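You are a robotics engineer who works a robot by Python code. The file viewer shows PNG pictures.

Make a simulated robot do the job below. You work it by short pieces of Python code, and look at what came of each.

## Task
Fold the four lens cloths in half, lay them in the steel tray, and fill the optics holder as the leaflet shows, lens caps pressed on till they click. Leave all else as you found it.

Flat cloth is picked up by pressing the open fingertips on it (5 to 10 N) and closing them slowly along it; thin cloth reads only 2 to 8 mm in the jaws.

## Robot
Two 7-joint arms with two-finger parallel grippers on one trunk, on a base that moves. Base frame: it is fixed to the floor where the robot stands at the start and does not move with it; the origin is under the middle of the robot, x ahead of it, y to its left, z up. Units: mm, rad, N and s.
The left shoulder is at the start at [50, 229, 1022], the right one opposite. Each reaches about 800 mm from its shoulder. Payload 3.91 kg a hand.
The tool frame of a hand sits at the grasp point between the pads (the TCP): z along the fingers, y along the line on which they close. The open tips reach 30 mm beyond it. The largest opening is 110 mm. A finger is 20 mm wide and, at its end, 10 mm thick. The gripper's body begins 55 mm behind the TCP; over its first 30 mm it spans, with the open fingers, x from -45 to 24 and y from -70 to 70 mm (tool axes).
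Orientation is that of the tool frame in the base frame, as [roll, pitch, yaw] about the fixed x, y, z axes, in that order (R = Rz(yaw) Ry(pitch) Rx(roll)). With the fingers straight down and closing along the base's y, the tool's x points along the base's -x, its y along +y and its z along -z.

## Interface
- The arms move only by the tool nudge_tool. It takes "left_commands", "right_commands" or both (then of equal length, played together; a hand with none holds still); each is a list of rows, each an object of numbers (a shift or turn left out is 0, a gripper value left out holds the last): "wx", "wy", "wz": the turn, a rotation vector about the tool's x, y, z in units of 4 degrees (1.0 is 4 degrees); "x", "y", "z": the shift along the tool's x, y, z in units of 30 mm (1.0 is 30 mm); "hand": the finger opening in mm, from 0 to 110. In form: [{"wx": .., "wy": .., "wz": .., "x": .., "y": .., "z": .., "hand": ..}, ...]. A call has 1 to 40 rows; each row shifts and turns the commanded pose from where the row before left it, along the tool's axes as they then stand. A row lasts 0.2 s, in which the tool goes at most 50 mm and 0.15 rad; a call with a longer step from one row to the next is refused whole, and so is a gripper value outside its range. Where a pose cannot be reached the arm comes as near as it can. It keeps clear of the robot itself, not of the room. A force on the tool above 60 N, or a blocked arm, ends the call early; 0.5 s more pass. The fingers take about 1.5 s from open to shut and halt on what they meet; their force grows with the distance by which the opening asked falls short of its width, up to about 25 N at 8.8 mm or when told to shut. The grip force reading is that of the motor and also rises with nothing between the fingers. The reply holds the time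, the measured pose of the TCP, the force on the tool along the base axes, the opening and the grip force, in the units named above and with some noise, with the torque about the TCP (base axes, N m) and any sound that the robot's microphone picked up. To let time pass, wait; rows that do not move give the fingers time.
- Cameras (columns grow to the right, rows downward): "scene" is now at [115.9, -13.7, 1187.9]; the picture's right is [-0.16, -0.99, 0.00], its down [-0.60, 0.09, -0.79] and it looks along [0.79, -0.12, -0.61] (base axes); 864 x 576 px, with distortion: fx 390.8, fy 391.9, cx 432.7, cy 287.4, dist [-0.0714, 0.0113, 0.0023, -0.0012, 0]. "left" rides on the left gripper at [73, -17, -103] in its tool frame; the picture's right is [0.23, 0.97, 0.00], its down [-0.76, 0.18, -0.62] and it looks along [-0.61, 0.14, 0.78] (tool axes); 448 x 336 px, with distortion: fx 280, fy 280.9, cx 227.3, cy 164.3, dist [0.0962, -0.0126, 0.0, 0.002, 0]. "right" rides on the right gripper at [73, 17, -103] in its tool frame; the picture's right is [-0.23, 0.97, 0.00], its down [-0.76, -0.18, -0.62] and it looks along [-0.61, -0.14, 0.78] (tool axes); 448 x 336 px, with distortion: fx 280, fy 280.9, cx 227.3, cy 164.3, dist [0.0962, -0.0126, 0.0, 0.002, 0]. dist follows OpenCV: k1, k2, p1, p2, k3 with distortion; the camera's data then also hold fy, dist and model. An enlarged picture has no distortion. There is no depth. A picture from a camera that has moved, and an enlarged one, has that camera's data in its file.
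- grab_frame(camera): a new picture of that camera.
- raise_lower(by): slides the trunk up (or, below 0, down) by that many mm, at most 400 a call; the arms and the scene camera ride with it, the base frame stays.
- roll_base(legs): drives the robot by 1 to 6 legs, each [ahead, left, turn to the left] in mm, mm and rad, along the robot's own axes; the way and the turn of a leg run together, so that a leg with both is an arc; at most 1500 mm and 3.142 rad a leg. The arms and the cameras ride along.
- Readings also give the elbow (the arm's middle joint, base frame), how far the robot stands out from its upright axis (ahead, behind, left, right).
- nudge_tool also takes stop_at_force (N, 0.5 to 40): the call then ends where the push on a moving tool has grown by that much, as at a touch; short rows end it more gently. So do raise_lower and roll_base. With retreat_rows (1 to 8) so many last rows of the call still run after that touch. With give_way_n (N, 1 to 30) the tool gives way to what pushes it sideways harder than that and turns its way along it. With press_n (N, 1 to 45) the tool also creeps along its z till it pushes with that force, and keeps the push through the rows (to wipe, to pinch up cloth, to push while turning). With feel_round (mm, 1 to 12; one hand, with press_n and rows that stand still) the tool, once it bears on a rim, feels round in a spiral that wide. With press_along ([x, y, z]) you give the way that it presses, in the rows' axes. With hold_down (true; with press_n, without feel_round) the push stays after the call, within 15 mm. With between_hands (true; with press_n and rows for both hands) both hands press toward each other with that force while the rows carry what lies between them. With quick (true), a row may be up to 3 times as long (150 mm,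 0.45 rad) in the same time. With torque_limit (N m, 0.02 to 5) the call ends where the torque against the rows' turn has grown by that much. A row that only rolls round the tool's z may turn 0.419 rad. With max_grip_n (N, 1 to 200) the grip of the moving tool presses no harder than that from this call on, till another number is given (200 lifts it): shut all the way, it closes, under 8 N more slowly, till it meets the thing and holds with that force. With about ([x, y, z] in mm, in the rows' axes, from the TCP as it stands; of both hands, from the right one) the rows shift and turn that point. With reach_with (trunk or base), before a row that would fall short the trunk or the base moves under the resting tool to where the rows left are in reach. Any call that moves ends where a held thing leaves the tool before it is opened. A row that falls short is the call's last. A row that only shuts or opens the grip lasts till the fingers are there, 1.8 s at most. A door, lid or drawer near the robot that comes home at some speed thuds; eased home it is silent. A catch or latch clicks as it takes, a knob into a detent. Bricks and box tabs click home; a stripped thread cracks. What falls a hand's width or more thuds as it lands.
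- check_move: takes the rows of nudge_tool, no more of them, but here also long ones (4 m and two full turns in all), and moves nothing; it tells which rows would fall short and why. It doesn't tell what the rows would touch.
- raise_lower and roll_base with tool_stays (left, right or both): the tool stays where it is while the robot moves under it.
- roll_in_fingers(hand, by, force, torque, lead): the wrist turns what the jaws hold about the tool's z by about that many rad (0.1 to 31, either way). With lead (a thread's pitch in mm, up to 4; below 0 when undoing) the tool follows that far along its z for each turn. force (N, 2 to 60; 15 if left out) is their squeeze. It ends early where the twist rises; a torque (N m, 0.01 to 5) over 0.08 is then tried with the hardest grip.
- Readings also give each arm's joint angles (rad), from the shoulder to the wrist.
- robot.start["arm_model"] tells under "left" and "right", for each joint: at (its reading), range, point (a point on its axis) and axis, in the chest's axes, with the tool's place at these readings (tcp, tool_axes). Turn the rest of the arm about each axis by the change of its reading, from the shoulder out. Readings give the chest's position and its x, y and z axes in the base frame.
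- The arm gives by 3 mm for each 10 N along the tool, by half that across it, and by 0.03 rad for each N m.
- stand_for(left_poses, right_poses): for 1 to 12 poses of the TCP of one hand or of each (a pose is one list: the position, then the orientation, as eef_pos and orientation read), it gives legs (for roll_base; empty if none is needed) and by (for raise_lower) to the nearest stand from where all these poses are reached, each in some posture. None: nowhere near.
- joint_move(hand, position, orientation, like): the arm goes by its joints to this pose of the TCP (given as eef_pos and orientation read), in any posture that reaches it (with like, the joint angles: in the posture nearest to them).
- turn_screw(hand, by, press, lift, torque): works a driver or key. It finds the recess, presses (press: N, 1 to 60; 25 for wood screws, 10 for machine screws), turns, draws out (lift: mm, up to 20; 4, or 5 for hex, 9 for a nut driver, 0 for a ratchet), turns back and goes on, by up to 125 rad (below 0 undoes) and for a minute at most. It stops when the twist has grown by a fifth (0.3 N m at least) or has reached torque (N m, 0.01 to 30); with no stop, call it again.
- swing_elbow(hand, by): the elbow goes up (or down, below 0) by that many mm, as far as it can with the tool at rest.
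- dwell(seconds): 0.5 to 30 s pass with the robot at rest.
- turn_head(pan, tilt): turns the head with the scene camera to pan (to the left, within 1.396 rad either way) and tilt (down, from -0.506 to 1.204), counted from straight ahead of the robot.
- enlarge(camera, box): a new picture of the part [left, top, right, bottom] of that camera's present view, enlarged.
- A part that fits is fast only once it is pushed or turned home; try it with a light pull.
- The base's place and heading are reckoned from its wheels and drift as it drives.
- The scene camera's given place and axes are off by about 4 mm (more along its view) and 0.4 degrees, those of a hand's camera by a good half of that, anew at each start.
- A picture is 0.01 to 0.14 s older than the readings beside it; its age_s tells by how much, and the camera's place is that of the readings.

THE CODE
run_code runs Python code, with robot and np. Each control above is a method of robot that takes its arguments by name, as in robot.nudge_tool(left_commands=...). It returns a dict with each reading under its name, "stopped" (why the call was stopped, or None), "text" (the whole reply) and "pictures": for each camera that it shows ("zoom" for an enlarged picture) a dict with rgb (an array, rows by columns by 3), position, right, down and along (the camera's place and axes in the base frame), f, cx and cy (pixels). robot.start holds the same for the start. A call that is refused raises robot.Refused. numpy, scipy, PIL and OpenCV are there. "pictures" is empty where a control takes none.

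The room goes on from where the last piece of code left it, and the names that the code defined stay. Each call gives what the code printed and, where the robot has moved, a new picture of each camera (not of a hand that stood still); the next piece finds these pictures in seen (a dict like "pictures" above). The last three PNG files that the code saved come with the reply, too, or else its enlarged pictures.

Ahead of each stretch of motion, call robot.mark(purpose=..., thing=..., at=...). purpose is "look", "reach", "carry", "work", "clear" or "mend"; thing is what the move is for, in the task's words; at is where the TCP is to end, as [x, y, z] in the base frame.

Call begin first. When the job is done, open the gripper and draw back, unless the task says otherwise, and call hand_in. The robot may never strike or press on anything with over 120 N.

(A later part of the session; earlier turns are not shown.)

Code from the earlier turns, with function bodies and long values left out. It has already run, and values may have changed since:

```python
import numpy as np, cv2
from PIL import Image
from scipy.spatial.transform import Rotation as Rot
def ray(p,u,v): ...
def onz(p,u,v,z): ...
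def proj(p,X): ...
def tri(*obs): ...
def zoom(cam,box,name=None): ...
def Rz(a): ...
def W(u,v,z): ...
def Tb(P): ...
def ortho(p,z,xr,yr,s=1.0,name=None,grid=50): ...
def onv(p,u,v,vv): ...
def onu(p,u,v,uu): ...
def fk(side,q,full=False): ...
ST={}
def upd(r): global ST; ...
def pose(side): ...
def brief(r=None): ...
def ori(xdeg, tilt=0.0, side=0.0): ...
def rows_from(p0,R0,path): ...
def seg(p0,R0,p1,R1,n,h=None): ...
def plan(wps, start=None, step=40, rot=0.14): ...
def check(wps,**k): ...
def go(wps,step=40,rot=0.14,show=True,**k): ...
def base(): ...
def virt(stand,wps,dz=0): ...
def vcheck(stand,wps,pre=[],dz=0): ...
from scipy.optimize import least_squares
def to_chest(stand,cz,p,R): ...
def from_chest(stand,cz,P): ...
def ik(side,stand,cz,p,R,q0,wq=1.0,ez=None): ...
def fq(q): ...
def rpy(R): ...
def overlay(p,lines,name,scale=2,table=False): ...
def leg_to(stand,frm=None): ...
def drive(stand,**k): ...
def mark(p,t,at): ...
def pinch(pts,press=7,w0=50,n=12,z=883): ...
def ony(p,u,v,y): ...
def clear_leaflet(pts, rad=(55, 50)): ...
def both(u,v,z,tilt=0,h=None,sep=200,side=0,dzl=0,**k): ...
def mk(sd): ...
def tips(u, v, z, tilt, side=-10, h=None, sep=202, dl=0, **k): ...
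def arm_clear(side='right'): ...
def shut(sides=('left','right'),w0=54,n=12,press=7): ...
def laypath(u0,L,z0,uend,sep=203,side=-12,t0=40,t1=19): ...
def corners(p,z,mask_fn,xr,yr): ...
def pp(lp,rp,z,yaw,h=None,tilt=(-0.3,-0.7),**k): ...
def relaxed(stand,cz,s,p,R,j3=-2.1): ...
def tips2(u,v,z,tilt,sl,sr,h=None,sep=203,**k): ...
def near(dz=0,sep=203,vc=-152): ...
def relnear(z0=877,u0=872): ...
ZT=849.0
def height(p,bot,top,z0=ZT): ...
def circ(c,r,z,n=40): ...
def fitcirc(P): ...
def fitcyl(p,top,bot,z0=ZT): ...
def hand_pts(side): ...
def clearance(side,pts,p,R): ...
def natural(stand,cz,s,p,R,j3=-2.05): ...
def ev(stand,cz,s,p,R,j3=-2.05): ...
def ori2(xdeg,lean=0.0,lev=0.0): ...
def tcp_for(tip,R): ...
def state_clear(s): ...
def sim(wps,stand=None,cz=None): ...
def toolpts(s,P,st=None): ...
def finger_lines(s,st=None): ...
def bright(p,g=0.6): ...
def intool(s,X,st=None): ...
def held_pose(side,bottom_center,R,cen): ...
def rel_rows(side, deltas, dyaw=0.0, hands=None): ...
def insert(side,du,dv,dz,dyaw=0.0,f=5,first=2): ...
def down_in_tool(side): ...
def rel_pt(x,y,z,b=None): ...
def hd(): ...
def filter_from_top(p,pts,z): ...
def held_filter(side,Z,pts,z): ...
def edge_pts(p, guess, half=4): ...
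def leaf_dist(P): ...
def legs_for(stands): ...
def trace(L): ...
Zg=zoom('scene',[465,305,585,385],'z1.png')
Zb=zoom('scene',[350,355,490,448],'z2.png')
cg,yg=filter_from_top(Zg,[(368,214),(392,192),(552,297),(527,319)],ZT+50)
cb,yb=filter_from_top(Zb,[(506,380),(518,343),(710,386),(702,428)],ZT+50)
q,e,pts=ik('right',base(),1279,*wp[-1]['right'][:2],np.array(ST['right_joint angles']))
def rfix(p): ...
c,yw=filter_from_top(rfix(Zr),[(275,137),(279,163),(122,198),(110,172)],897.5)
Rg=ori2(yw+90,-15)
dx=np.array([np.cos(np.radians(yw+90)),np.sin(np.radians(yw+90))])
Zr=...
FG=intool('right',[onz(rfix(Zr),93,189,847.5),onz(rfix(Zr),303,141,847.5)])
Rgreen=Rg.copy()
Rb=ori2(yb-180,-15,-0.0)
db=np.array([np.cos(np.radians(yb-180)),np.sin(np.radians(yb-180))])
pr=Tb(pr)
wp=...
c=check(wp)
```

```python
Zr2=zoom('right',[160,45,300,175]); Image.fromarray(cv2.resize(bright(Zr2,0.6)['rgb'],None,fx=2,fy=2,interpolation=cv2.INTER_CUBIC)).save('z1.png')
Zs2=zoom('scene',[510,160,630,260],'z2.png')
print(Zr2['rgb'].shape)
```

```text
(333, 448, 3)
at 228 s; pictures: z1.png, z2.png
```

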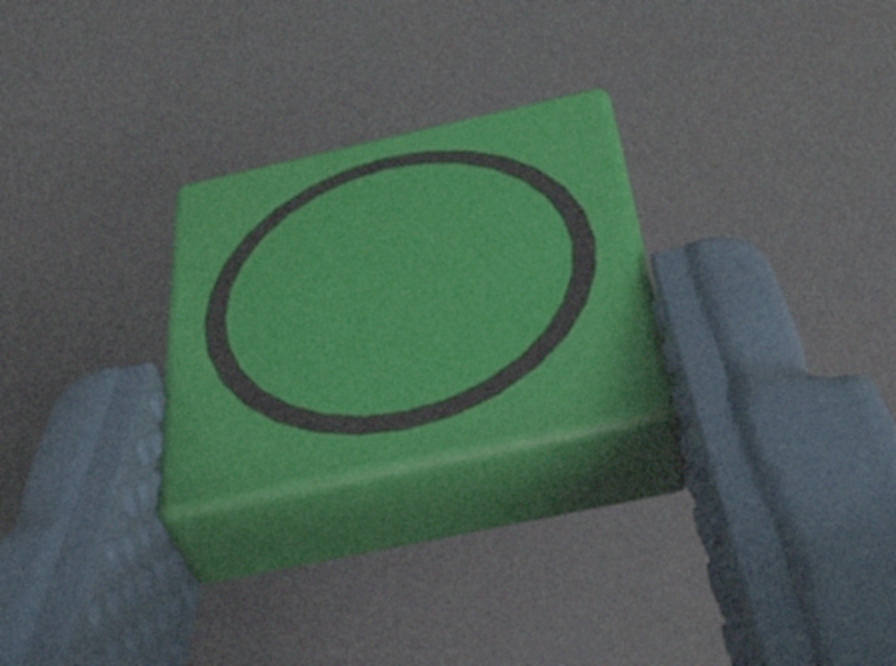

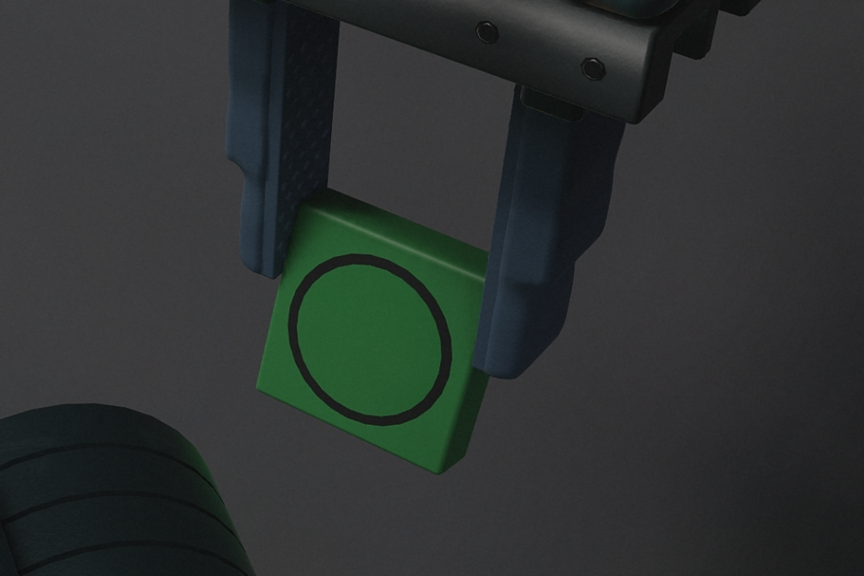

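```python
def fit_filter(side,obs,x0,extra=False):
    # filter frame: x normal (camera side), y width, z down; pose in the tool frame
    def f(x):
        R=Rot.from_rotvec(x[3:6]).as_matrix(); e=[]
        for k,(p,pts) in enumerate(obs):
            M=np.array([m for m,_ in pts],float); U=np.array([u for _,u in pts],float)
            Xw=toolpts(side,M@R.T+x[:3])+(x[6:9] if k==1 else 0)
            dep=np.linalg.norm(Xw.mean(0)-p['position'])
            e.append(((proj(p,Xw)-U)*dep/p['f']).ravel())
        if len(x)>6: e.append(x[6:9]*0.05)
        return np.concatenate(e)
    s=least_squares(f,list(x0)+([0,0,0] if len(obs)>1 else [])); print('pos',s.x[:3],'rot deg',np.degrees(s.x[3:6]),'off',s.x[6:],'res',np.abs(s.fun).max().round(2)); return s.x
h=0.5
o1=(rfix(Zr2),[((6,-25,25),(178*h,186*h)),((6,25,25),(606*h,87*h)),((6,-25,-25),(163*h,512*h)),((6,25,-25),(672*h,412*h)),((-6,-25,-25),(197*h,583*h))])
o2=(Zs2,[((6,25,25),(255,388)),((6,-25,25),(439,475)),((-6,-25,25),(464,456)),((6,25,-25),(306,207)),((-6,25,-25),(328,187))])
xg=fit_filter('right',[o1],[3,0,30,0,0.26,0]); xg=fit_filter('right',[o1,o2],[3,0,30,0,0.26,0])
print(Rot.from_rotvec(xg[3:6]).apply([[6,-25,25],[6,25,25]])+xg[:3],FG)
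```

```text
pos [ 2.7  0.2 38.7] rot deg [ 0.  15.8  0.3] off [] res 0.47
pos [ 2.7  0.2 38.7] rot deg [-0.8 15.9 -0.6] off [11.2  7.6 -3. ] res 0.93
[[ 15.2 -24.5  61.5]
 [ 15.6  25.5  60.7]] [[ 14.6 -24.7  54.4]
 [ 14.7  25.4  54.2]]
at 228 s; pictures: none, as the robot has not moved
```

```python
def green_c(Z):
    im=cv2.GaussianBlur(Z['rgb'].astype(np.float32),(0,0),1.5); m=(im[...,1]>1.5*im[...,0]+3)&(im[...,1]>1.35*im[...,2]); r_,c_=np.nonzero(m); return round(c_.mean(),2),round(r_.mean(),2),len(r_)
a=green_c(Zr2); upd(robot.dwell(seconds=0.6)); Zr3=zoom('right',[160,45,300,175]); print(a,green_c(Zr3),ST['right_width'],ST['right_grasp_force'])
```

```text
(np.float64(201.27), np.float64(169.76), 43652) (np.float64(201.16), np.float64(169.73), 43639) 48.9 25.0
at 228 s; pictures: scene, 272_zoom.png
```

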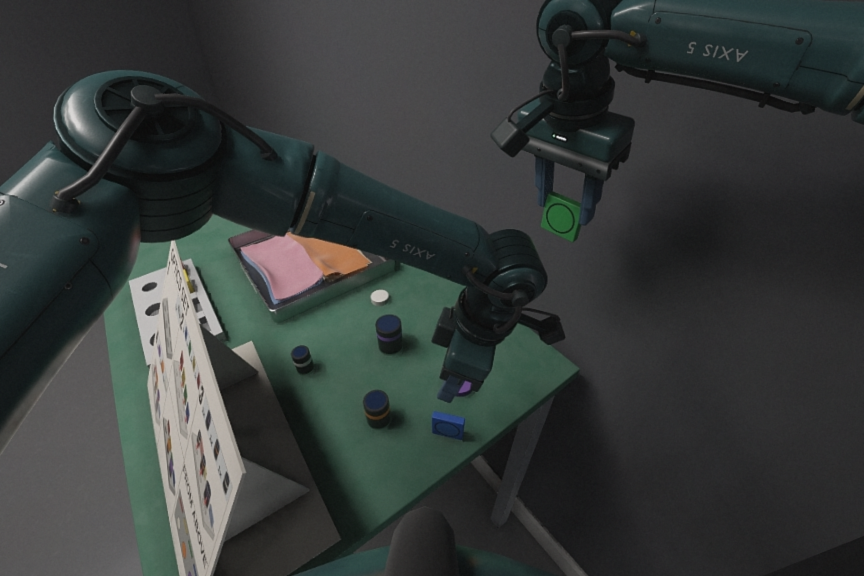

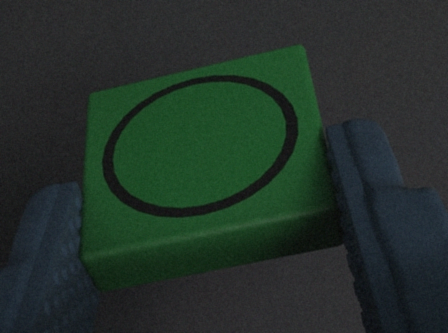

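```python
wp=[dict(left=(tcp_for((*(cb-2*db),914),Rb),Rb,36),step=36)]
sim(wp+[dict(left=(tcp_for((*(cb-3*db),872),Rb),Rb,36))])
mark('reach','blue filter',wp[-1]['left'][0]); go(wp); print(state_clear('left'))
Zr=zoom('left',[130,0,330,170],'z1.png')
```

```text
left ['e0 j4 1.37 j7 -0.4 cl(149, 117)', 'e0 j4 1.29 j7 -0.4 cl(140, 94)']
t 229.3 stopped: None | base [  684.3 -1051.9] 0.932 chest z 1286.0
  left T [ 960.9 -730.2  943.3] x [0.601, -0.755, -0.264] z [-0.165, 0.206, -0.965] F [-0.2  0.8  0.3] M [-0.1, -0.04, 0.01] w 36.2 g 0.1 elb [ 757.7 -668.5 1285. ] q [1.61, -0.14, -2.16, 1.34, -1.49, 1.25, -0.37]
  right T [1134.6 -721.2 1214.6] x [-0.959, -0.124, -0.255] z [0.252, 0.038, -0.967] F [ 0.4 -0.5 -0.7] M [0.04, 0.08, -0.02] w 48.9 g 25.4 elb [ 1157.  -1021.   1393.1] q [1.98, 0.5, -1.81, 1.48, -1.47, 1.6, -1.41]
  TEXT: left joints allow a turn about the tool's z of: [2.618, -3.491] | stops so far: 1
(149, 111)
at 229 s; pictures: scene, left, z1.png
```

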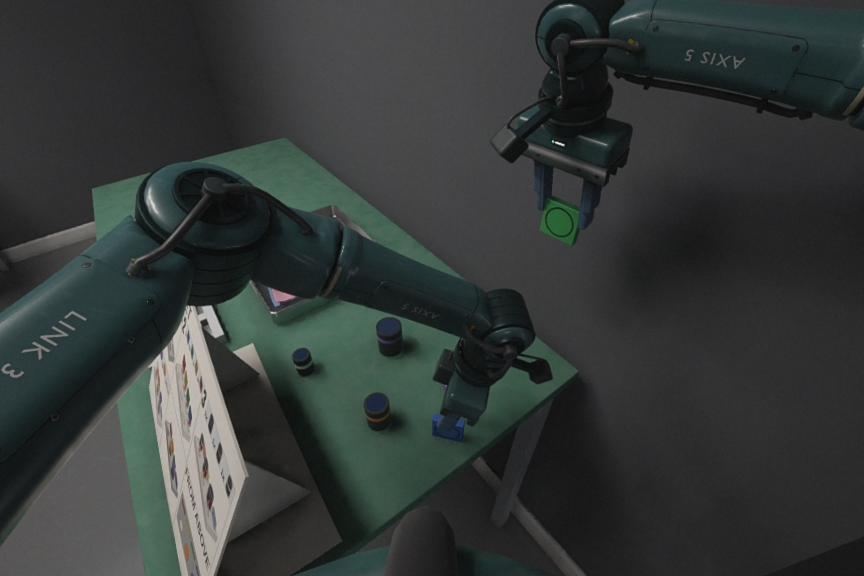

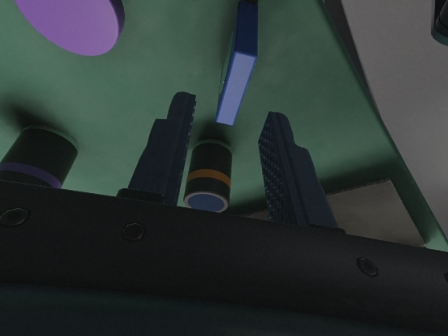

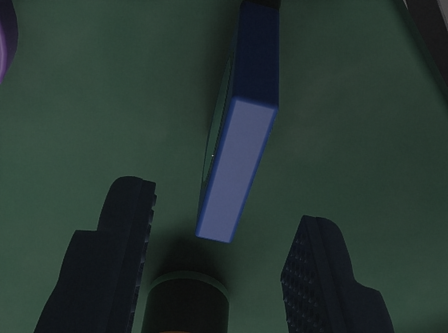

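```python
c,yw=filter_from_top(Zr,[(233,95),(279,107),(231,244),(194,237)],897); print(c,yw)
Rb=ori2(yw,-15); db=np.array([np.cos(np.radians(yw)),np.sin(np.radians(yw))])
wp=[dict(left=(tcp_for((*(c-3*db),872),Rb),Rb,28),step=14)]
if abs(yw+51)<3 and np.linalg.norm(c-cb)<10:
    mark('reach','blue filter',wp[-1]['left'][0]); go(wp)
    r=upd(robot.nudge_tool(left_commands=[dict(hand=0.0),dict(x=0.0),dict(x=0.0)])); brief(); print(state_clear('left'))
    Zr=zoom('left',[150,20,310,140],'z1.png')
```

```text
corners [[976.4, -743.0], [967.1, -750.1], [936.1, -711.1], [945.3, -703.5]] len 50.1 thick 11.8
[ 956.2 -726.9] -51.66222652986617
t 231.0 stopped: None | base [  684.3 -1051.9] 0.932 chest z 1278.4
  left T [ 958.3 -731.   901.4] x [0.601, -0.757, -0.257] z [-0.159, 0.202, -0.966] F [-0.6  0.6  0.6] M [-0.1, -0.09, -0.01] w 28.1 g 0.0 elb [ 754.9 -668.7 1246.2] q [1.5, -0.13, -2.15, 1.29, -1.58, 1.24, -0.36]
  right T [1135.  -721.6 1214.5] x [-0.959, -0.125, -0.255] z [0.252, 0.039, -0.967] F [ 0.4 -0.1 -0.7] M [0.02, 0.05, 0.0] w 48.9 g 24.4 elb [ 1156.3 -1022.   1389. ] q [1.99, 0.5, -1.81, 1.47, -1.46, 1.62, -1.42]
  TEXT: left joints allow a turn about the tool's z of: [2.618, -3.316] | stops so far: 1
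t 232.2 stopped: None | base [  684.3 -1051.9] 0.932 chest z 1278.4
  left T [ 958.2 -730.9  901.2] x [0.601, -0.757, -0.257] z [-0.159, 0.202, -0.966] F [-0.5  0.3  0.6] M [-0.06, -0.08, -0.01] w 11.1 g 25.2 elb [ 754.9 -668.8 1244.8] q [1.5, -0.13, -2.15, 1.29, -1.58, 1.24, -0.36]
  right T [1135.2 -721.8 1214.4] x [-0.959, -0.125, -0.255] z [0.252, 0.039, -0.967] F [ 0.6 -0.3 -0.7] M [0.04, 0.06, 0.01] w 48.9 g 25.4 elb [ 1156.3 -1022.   1389. ] q [1.99, 0.5, -1.81, 1.47, -1.46, 1.61, -1.42]
  TEXT: left joints allow a turn about the tool's z of: [2.618, -3.316] | stops so far: 1
(138, 76)
at 232 s; pictures: scene, left, z1.png
```

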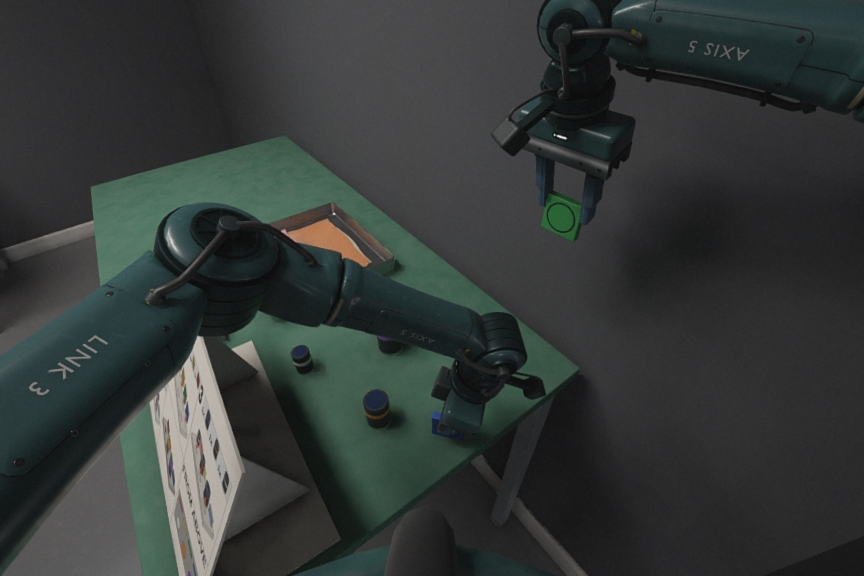

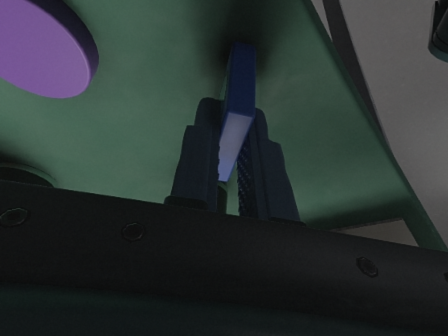

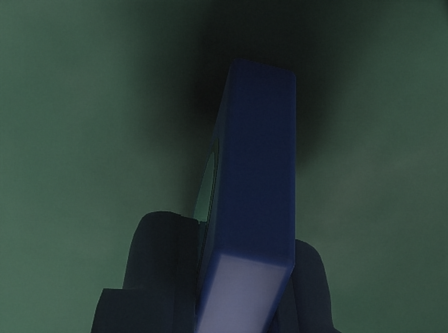

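```python
FB,cenB=held_filter('left',Zr,[(234,56),(296,71)],847)
cenG=Rot.from_rotvec([0,np.radians(15.8),0]).apply([0,0,25])+np.array([2.7,0.2,38.7]); print(cenG)
Rsb=ori2(89.2,-15); Rsg=ori2(179.2,-15.8)
for stand in [(300,-60,-0.1),(280,-120,-0.1),(270,-180,0),(300,-180,-0.1),(270,-100,-0.2),(260,-250,0)]:
    print(stand)
    for s,nm,p,R in [('left','blue',held_pose('left',(711,-269,857),Rsb,cenB),Rsb),('right','green',held_pose('right',(712,-196,857),Rsg,cenG),Rsg)]:
        print('   ',s,nm,ev(stand,1279,s,p,R,-1.95))
```

```text
[[33.3 -5.2 47.2]
 [33.4  6.4 47.2]] [ 9.2  0.  53.6]
[ 9.5  0.2 62.8]
(300, -60, -0.1)
    left blue e0 j4 1.10 j2 -0.19 j7 3.0 cl (21, 56) elb [ 657.   56. 1213.]
    right green e0 j4 1.92 j2 0.54 j7 -1.6 cl (65, 72) elb [ 580. -463. 1220.]
(280, -120, -0.1)
    left blue e0 j4 1.28 j2 -0.00 j7 3.0 cl (21, 56) elb [ 653.   54. 1216.]
    right green e0 j4 1.76 j2 0.33 j7 -1.6 cl (65, 69) elb [ 591. -465. 1221.]
(270, -180, 0)
    left blue e0 j4 1.32 j2 0.05 j7 2.8 cl (21, 56) elb [ 624.   45. 1217.]
    right green e0 j4 1.70 j2 0.26 j7 -1.5 cl (65, 59) elb [ 619. -470. 1221.]
(300, -180, -0.1)
    left blue e1 j4 1.55 j2 -0.06 j7 3.0 cl (21, 56) elb [ 675.  -18. 1319.]
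    right green e0 j4 1.72 j2 0.16 j7 -1.5 cl (65, 56) elb [ 625. -473. 1216.]
(270, -100, -0.2)
    left blue e1 j4 1.28 j2 -0.01 j7 3.0 cl (21, 56) elb [ 663.   33. 1258.]
    right green e0 j4 1.66 j2 0.26 j7 -1.7 cl (65, 81) elb [ 555. -453. 1223.]
(260, -250, 0)
    left blue e0 j4 1.45 j2 0.25 j7 2.8 cl (21, 56) elb [ 610.   38. 1222.]
    right green e0 j4 1.48 j2 0.03 j7 -1.5 cl (65, 60) elb [ 615. -470. 1220.]
at 232 s; pictures: none, as the robot has not moved
```

```python
pl=Tb(pose('left')[0]); h0=hd()
wp=[dict(left=(pl+[0,0,75],ori2(yw+8,-15),None),step=25),dict(left=((920,-690,1150),ori2(45,-15),None)),dict(left=(rel_pt(450,130,1220),ori2(h0+85,-15),None))]
sim(wp); c=check(wp)
HOLD=(260,-200,0)
L=legs_for([(360,-1120,0.65),(130,-690,0.15),HOLD]); T=trace(L); print(np.hypot(T[:,0]-565,T[:,1]+735)[::10].round())
if 'every row' in c['text']:
    mark('carry','blue and green filters to the holder',wp[-1]['left'][0]); go(wp); print(state_clear('left'))
    Zb2=zoom('left',[150,20,310,140],'z1.png')
```

```text
left ['e0 j4 1.41 j7 -0.2 cl(156, 116)', 'e0 j4 1.46 j7 0.9 cl(161, 190)', 'e0 j4 1.73 j7 2.2 cl(157, 198)']
27 rows: every row is in reach
[339. 343. 357. 378. 406. 433. 407. 394. 396. 412. 437. 441. 464. 505.
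 559.]
t 238.1 stopped: None | base [  684.3 -1051.9] 0.932 chest z 1278.7
  left T [ 849.  -613.4 1219.8] x [-0.721, 0.643, -0.259] z [0.192, -0.174, -0.966] F [ 0.4 -0.7 -0.7] M [0.08, 0.03, 0.0] w 11.1 g 24.9 elb [ 516. -613. 1440.] q [2.28, 0.63, -2.13, 1.71, -0.83, 1.23, 2.31]
  right T [1135.2 -721.8 1214.4] x [-0.959, -0.125, -0.255] z [0.252, 0.039, -0.967] F [ 0.3 -0.2 -0.6] M [0.01, 0.06, 0.0] w 48.9 g 24.5 elb [ 1156.3 -1022.   1389. ] q [1.99, 0.5, -1.81, 1.48, -1.46, 1.61, -1.42]
  TEXT: left joints allow a turn about the tool's z of: [5.585, -0.873] | stops so far: 1
(157, 198)
at 238 s; pictures: scene, left, z1.png
```

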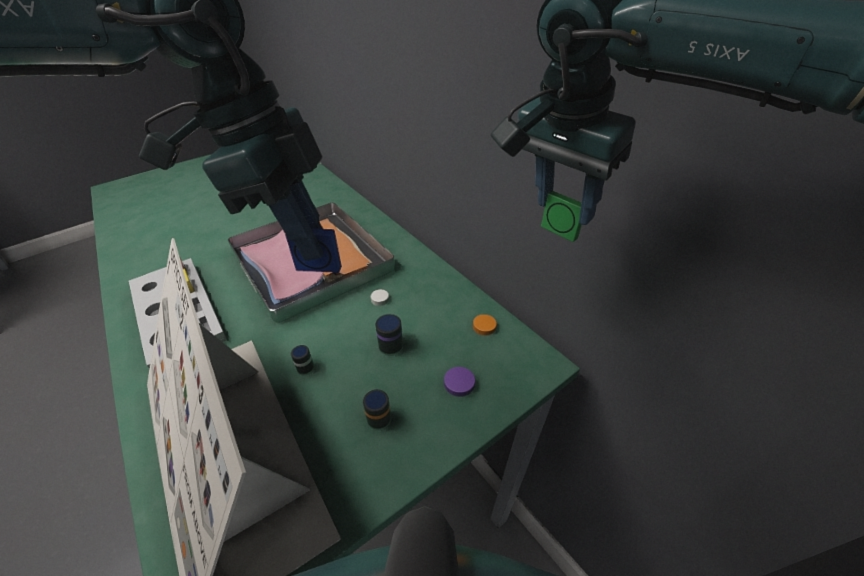

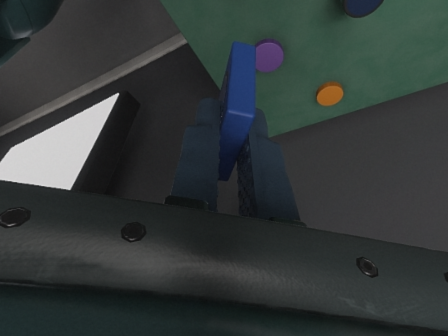

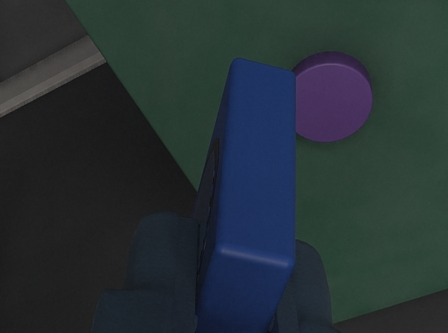

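```python
Zt=zoom('scene',[220,190,410,330],'z1.png'); Zw=zoom('scene',[190,300,410,440],'z2.png')
mark('carry','blue and green filters to the holder',rel_pt(450,130,1220,HOLD))
r=upd(robot.roll_base(legs=L)); brief()
```

```text
t 249.1 stopped: None | base [ 281.3 -192.6] -0.026 chest z 1278.7
  left T [ 737.9  -79.9 1220.2] x [0.115, 0.959, -0.259] z [-0.032, -0.257, -0.966] F [ 0.  -0.1 -0.9] M [-0.01, 0.01, -0.01] w 11.1 g 25.3 elb [ 547.5  194.  1439.8] q [2.28, 0.62, -2.13, 1.71, -0.83, 1.23, 2.31]
  right T [ 813.4 -375.8 1214.5] x [-0.653, 0.713, -0.255] z [0.176, -0.185, -0.967] F [ 0.1 -0.9 -0.6] M [0.12, 0.03, 0.01] w 48.9 g 25.0 elb [ 580.1 -564.8 1389.1] q [1.99, 0.5, -1.81, 1.48, -1.46, 1.61, -1.42]
  TEXT: stops so far: 1
at 249 s; pictures: scene, right, left, z1.png, z2.png
```

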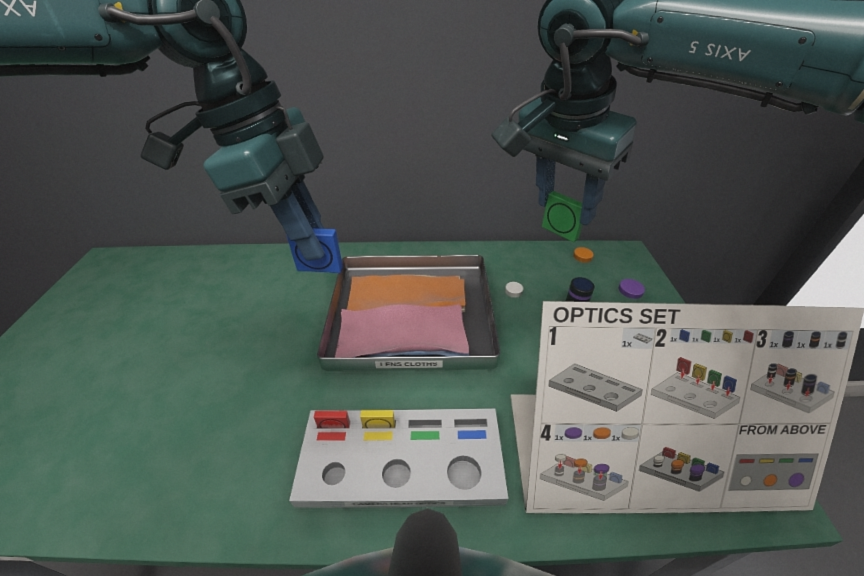

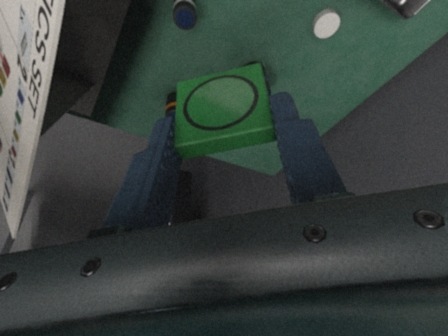

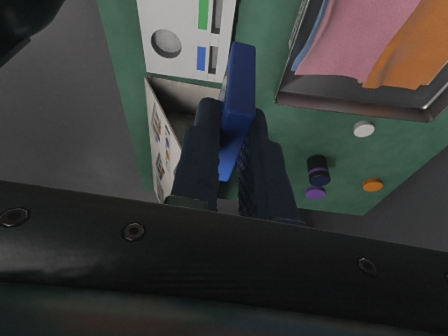

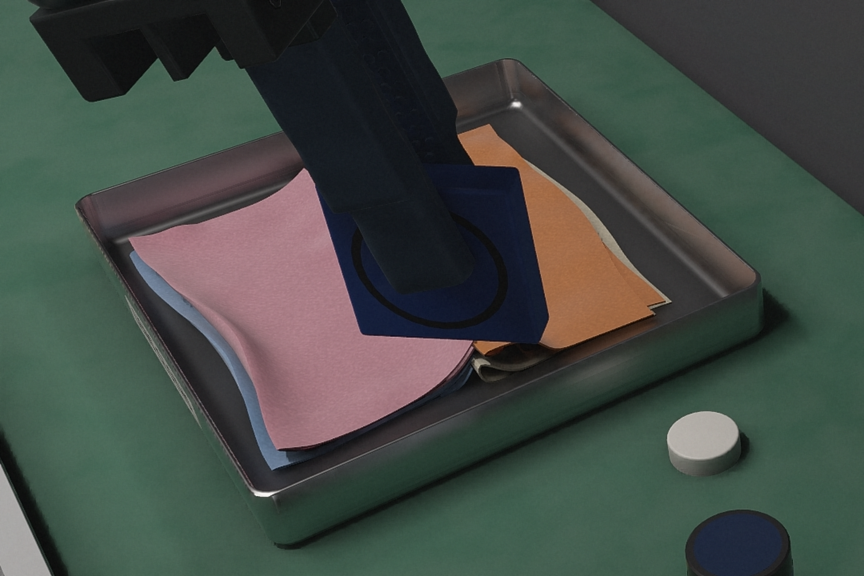

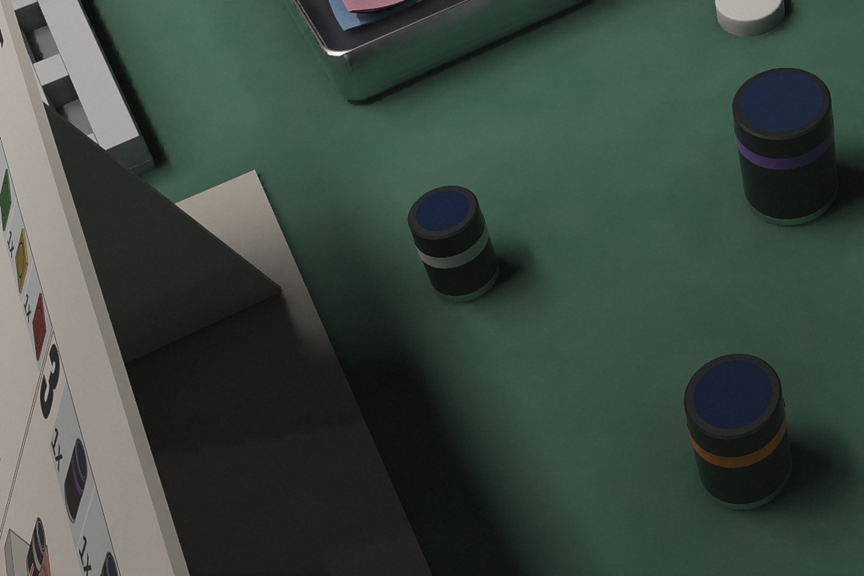

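```python
Zh=zoom('scene',[280,385,540,525],'z1.png')
ortho(Zh,874,(570,780),(-360,20),2.6,'a.png',grid=20);
```

```text
at 249 s; pictures: z1.png, a.png
```

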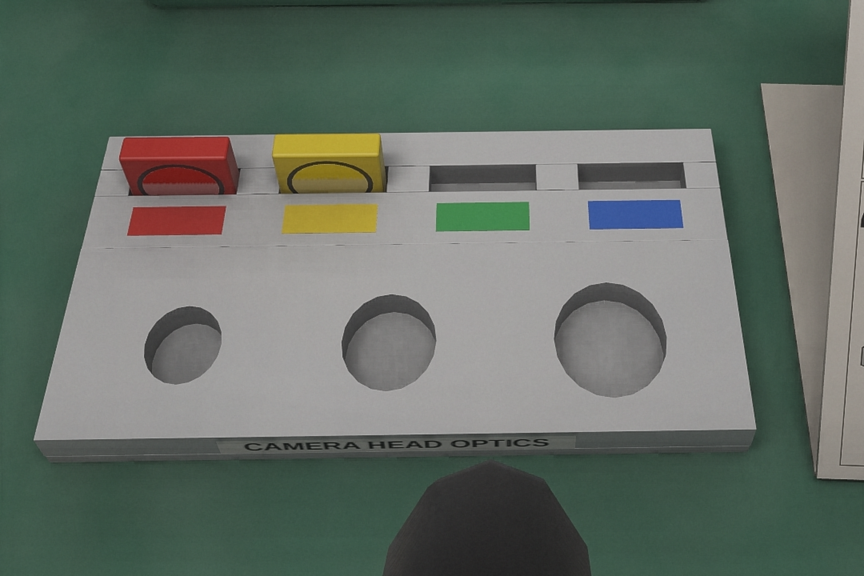

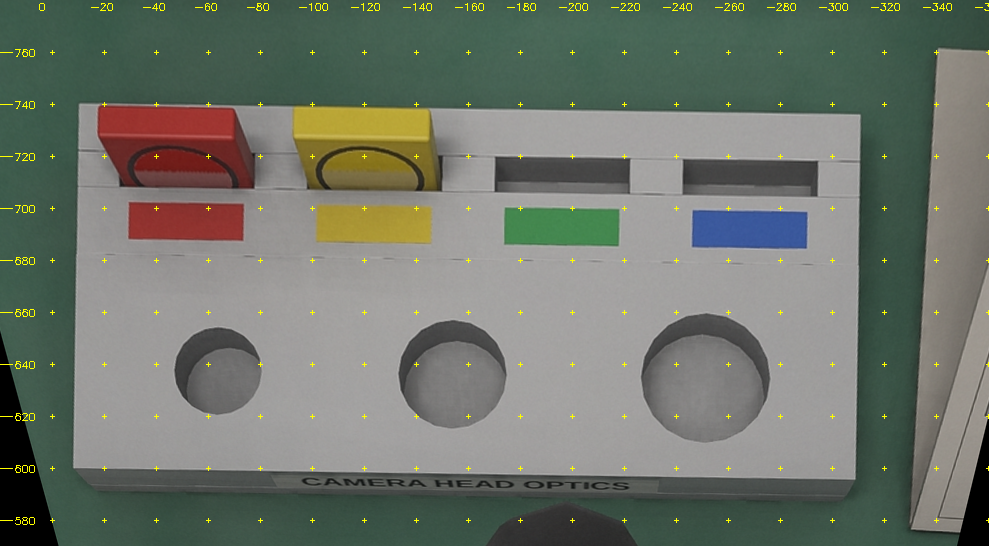

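```python
wp=[dict(right=((770,-270,1200),ori2(155,-15.8),None),left=((738,-10,1220),pose('left')[1],None)),dict(right=((715,-205,1060),ori2(175,-15.8),None),left=((738,10,1200),ori2(89.2,-15),None)),dict(right=(held_pose('right',(708.5,-196.5,915),Rsg,cenG),Rsg,None),step=30),dict(right=(held_pose('right',(708.5,-196.5,881),Rsg,cenG),Rsg,None),step=14)]
sim([{k:v for k,v in w.items() if k!='left'} for w in wp]); c=check(wp)
if 'every row' in c['text']:
    mark('carry','green filter to its slot',wp[-1]['right'][0]); go(wp); print(state_clear('right'))
    Zr=zoom('right',[135,15,315,150]); Image.fromarray(cv2.resize(bright(Zr,0.7)['rgb'],None,fx=2,fy=2,interpolation=cv2.INTER_CUBIC)).save('z1.png'); Zs=zoom('scene',[370,385,490,465],'z2.png')
```

```text
right ['e0 j4 1.63 j7 -1.5 cl(132, 168)', 'e0 j4 1.82 j7 -1.5 cl(54, 110)', 'e0 j4 1.79 j7 -1.4 cl(64, 87)', 'e0 j4 1.74 j7 -1.4 cl(64, 71)']
14 rows: every row is in reach
t 252.3 stopped: None | base [ 281.4 -192.4] -0.026 chest z 1278.6
  left T [ 738.2   10.8 1200. ] x [0.014, 0.966, -0.259] z [-0.007, -0.259, -0.966] F [ 0.  -0.3 -0.4] M [0.04, 0.02, -0.02] w 11.1 g 24.8 elb [ 511.9  254.7 1406.1] q [2.27, 0.88, -2.17, 1.77, -0.96, 1.29, 2.29]
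  right T [ 701.  -196.2  943.8] x [-0.963, 0.012, -0.271] z [0.271, -0.005, -0.963] F [ 0.3 -0.5 -0.5] M [0.08, 0.06, 0.02] w 48.9 g 25.0 elb [ 632.5 -463.6 1260.9] q [1.54, 0.15, -2.04, 1.73, -1.98, 1.14, -1.42]
  TEXT: left joints allow a turn about the tool's z of: [5.411, -0.873] | right joints allow a turn about the tool's z of: [5.061, -1.745] | stops so far: 1
(65, 72)
at 252 s; pictures: scene, right, left, z1.png, z2.png
```

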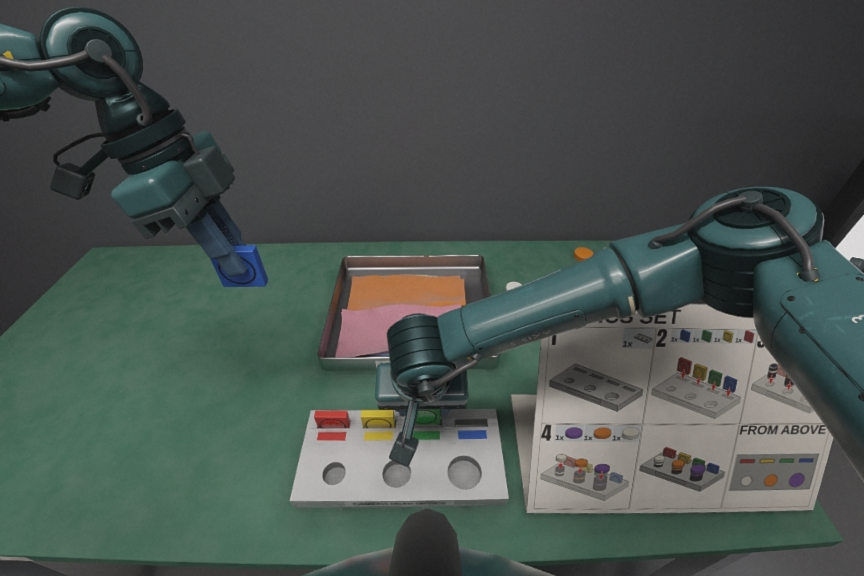

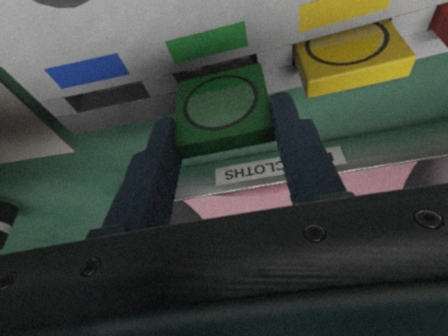

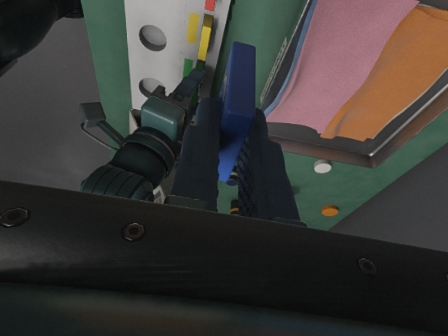

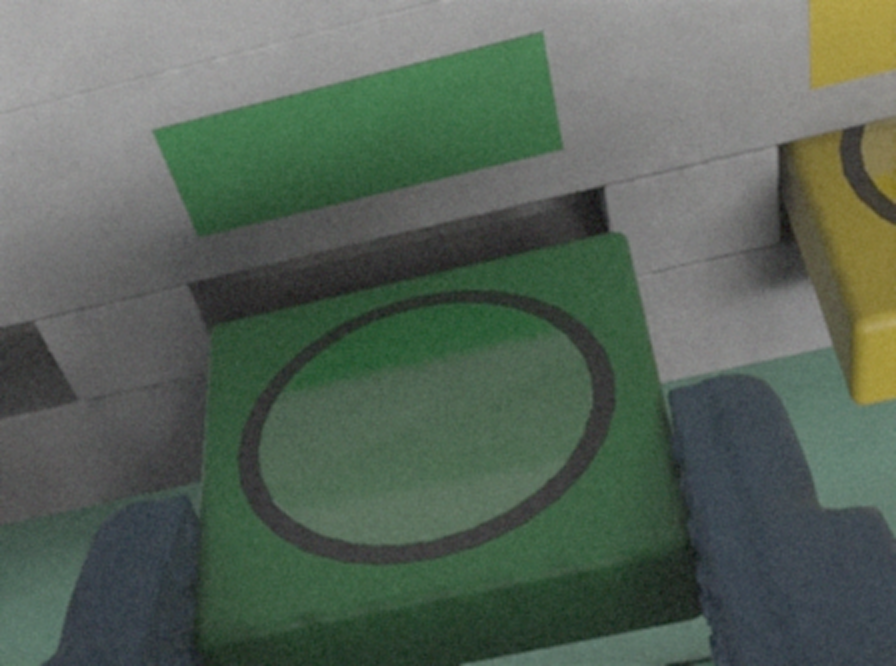

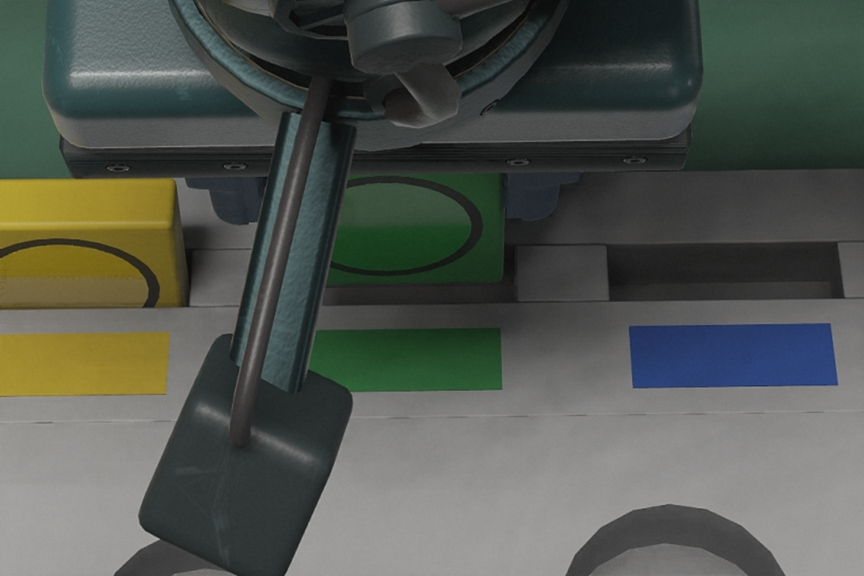

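```python
Zf=rfix(Zr)
for z in(873,875,877):
    sl=np.array([Tb(onz(Zf,u/2,v/2,z))[:2] for u,v in[(189,284),(606,187),(35,321),(779,145)]]); d=sl[3]-sl[2]
    print(z,sl[:2].ravel(),'slot len',np.linalg.norm(sl[0]-sl[1]).round(1),'span',np.linalg.norm(d).round(1),'yaw',np.degrees(np.arctan2(d[1],d[0])).round(1))
xg=fit_filter('right',[(Zf,[((6,-25,25),(211/2,325/2)),((6,25,25),(626/2,231/2)),((6,-25,-25),(196/2,652/2)),((6,25,-25),(692/2,550/2))])],[3,0,38,0,0.26,0])
fb=Tb(toolpts('right',Rot.from_rotvec(xg[3:6]).apply([[6,-25,25],[6,25,25],[6,-25,-25]])+xg[:3])); print(fb)
print('scene slot',Tb(onz(Zs,517,302,874)),'filter',[Tb(onz(Zs,503,283,z)) for z in(879,881)])
Zl=zoom('left',[150,0,250,110],'z1.png')
```

```text
873 [ 701.2 -224.2  702.  -171.6] slot len 52.6 span 93.9 yaw 89.4
875 [ 699.9 -223.6  700.7 -171.7] slot len 51.9 span 92.6 yaw 89.4
877 [ 698.6 -222.9  699.3 -171.7] slot len 51.2 span 91.4 yaw 89.4
pos [ 3.3  0.6 36.9] rot deg [-0.1 16.7 -0.2] off [] res 0.25
[[ 701.2 -220.7  882.5]
 [ 701.6 -170.7  882.4]
 [ 702.1 -220.6  932.5]]
scene slot [ 705.5 -222.3  874. ] filter [array([ 707.3, -219.2,  879. ]), array([ 706.2, -219.1,  881. ])]
at 252 s; pictures: z1.png
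```

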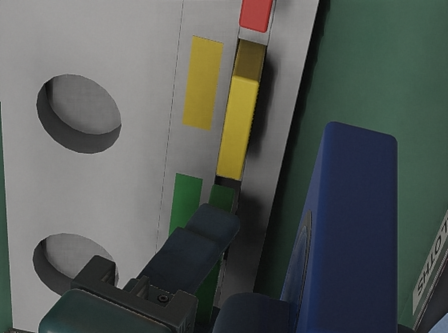

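```python
mark('carry','green filter into its slot',(700.3,-198.2,920))
z0=Tb(pose('right')[0])[2]
insert('right',-0.7,-2.0,29,0,first=2); print('went down',z0-Tb(pose('right')[0])[2])
```

```text
t 254.1 stopped: stopped in row 6 (right hand): the force on the tool changed by as much as was asked; the commanded pose now lies on the row's line, as far along as the tool got | base [ 281.4 -192.4] -0.026 chest z 1278.5
  left T [ 738.    10.8 1200. ] x [0.014, 0.966, -0.259] z [-0.007, -0.259, -0.966] F [ 0.  -0.1 -0.1] M [0.01, 0.0, -0.01] w 11.1 g 24.7 elb [ 511.9  254.7 1406.1] q [2.27, 0.88, -2.17, 1.77, -0.96, 1.29, 2.29]
  right T [ 699.7 -197.7  935.5] x [-0.963, 0.012, -0.271] z [0.271, -0.004, -0.963] F [-0.2 -0.4  0.4] M [0.09, 0.03, 0.0] w 48.9 g 24.6 elb [ 632.7 -463.7 1255.8] q [1.53, 0.15, -2.05, 1.72, -2.0, 1.13, -1.41]
  TEXT: right joints allow a turn about the tool's z of: [5.061, -1.745] | stops so far: 1 | stopped in row 6 (right hand): the force on the tool changed by as much as was asked; the commanded pose now lies on the row's line, as far along as the tool got
went down 8.299999999999955
at 254 s; pictures: scene, right
```

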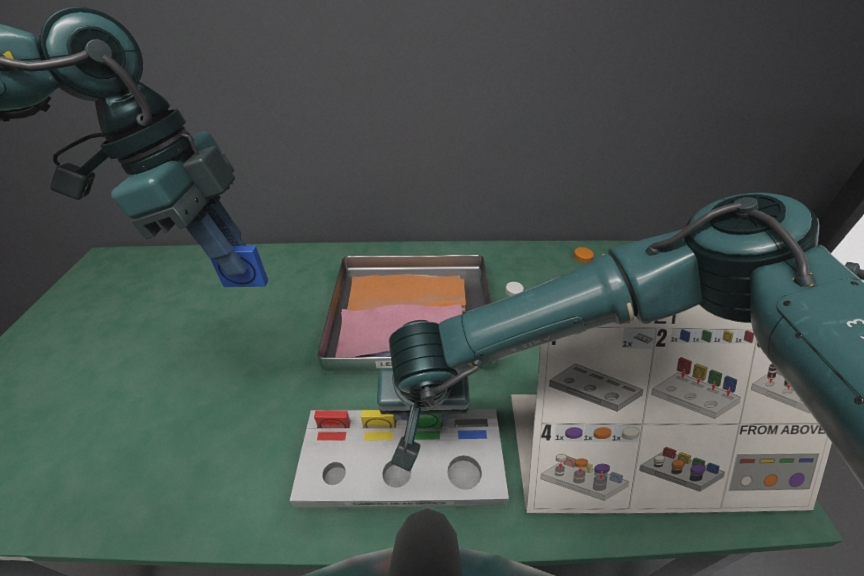

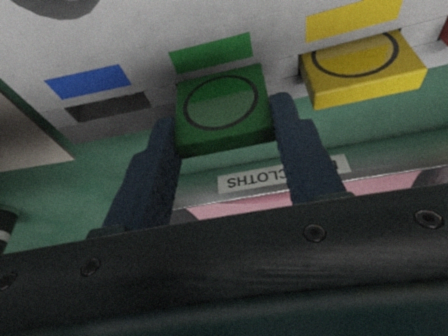

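```python
def big(Z,name,g=0.7,k=2): Image.fromarray(cv2.resize(bright(Z,g)['rgb'],None,fx=k,fy=k,interpolation=cv2.INTER_CUBIC)).save(name)
Zr=zoom('right',[160,30,280,120]); big(Zr,'z1.png',0.6); Zs=zoom('scene',[400,400,470,447]); big(Zs,'z2.png',0.7,1); Zl=zoom('left',[180,35,240,90]); big(Zl,'z3.png',0.7)
```

```text
at 254 s; pictures: z1.png, z2.png, z3.png
```

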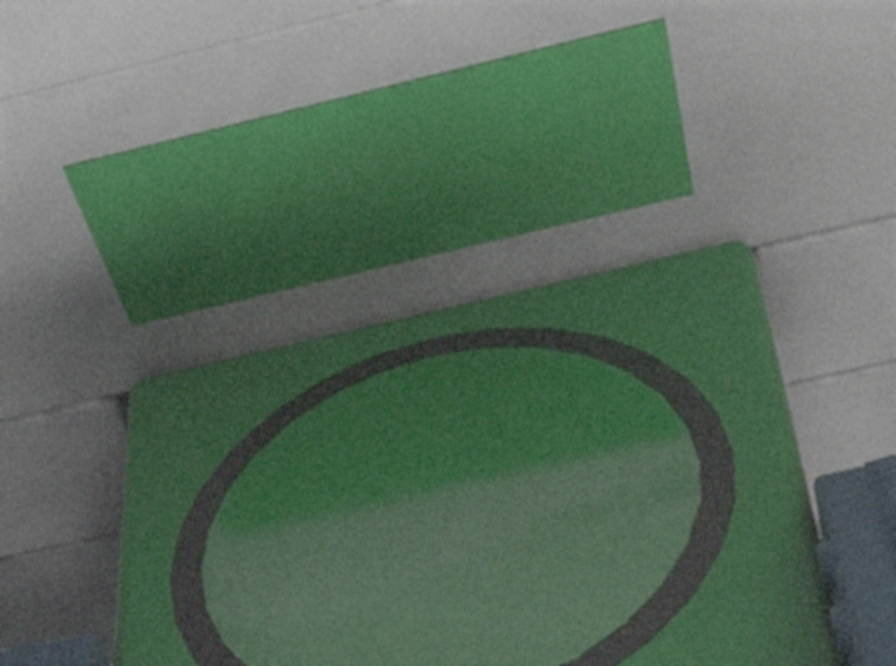

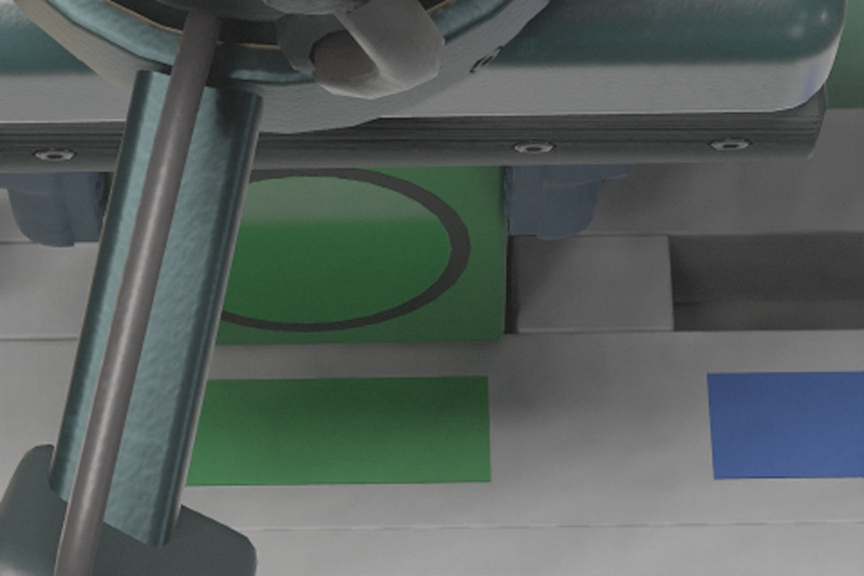

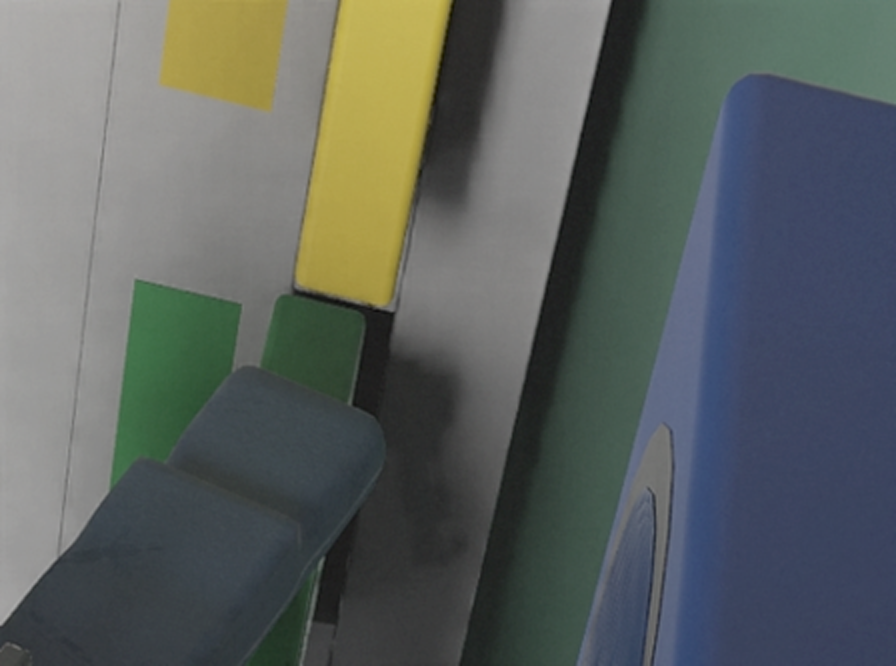

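```python
mark('mend','green filter into its slot',(702.1,-198.4,917))
ds=[(0.8,-0.3,1.2),(2.4,-0.7,1.2),(2.4,-0.7,1.0)]+[(2.4,-0.7,-z) for z in np.linspace(0,22,9)[1:]]
z0=Tb(pose('right')[0])[2]
r=upd(robot.nudge_tool(**rel_rows('right',ds),stop_at_force=5)); brief(); print('went down',z0-Tb(pose('right')[0])[2])
```

```text
t 257.0 stopped: stopped in row 11 (right hand): the force on the tool changed by as much as was asked; the commanded pose now lies on the row's line, as far along as the tool got | base [ 281.4 -192.4] -0.026 chest z 1278.5
  left T [ 738.    10.8 1200. ] x [0.014, 0.966, -0.259] z [-0.007, -0.259, -0.966] F [-0.1 -0.1  0.1] M [0.02, -0.02, 0.0] w 11.1 g 25.1 elb [ 511.9  254.7 1406.1] q [2.27, 0.88, -2.17, 1.77, -0.96, 1.29, 2.29]
  right T [ 702.1 -199.2  917.5] x [-0.963, 0.012, -0.271] z [0.271, -0.005, -0.963] F [-0.5 -0.7  0.8] M [0.06, 0.04, 0.01] w 48.9 g 24.8 elb [ 631.4 -460.8 1245. ] q [1.49, 0.14, -2.07, 1.69, -2.03, 1.1, -1.41]
  TEXT: right joints allow a turn about the tool's z of: [5.061, -1.745] | stops so far: 1 | stopped in row 11 (right hand): the force on the tool changed by as much as was asked; the commanded pose now lies on the row's line, as far along as the tool got
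went down 18.0
at 257 s; pictures: scene, right
```

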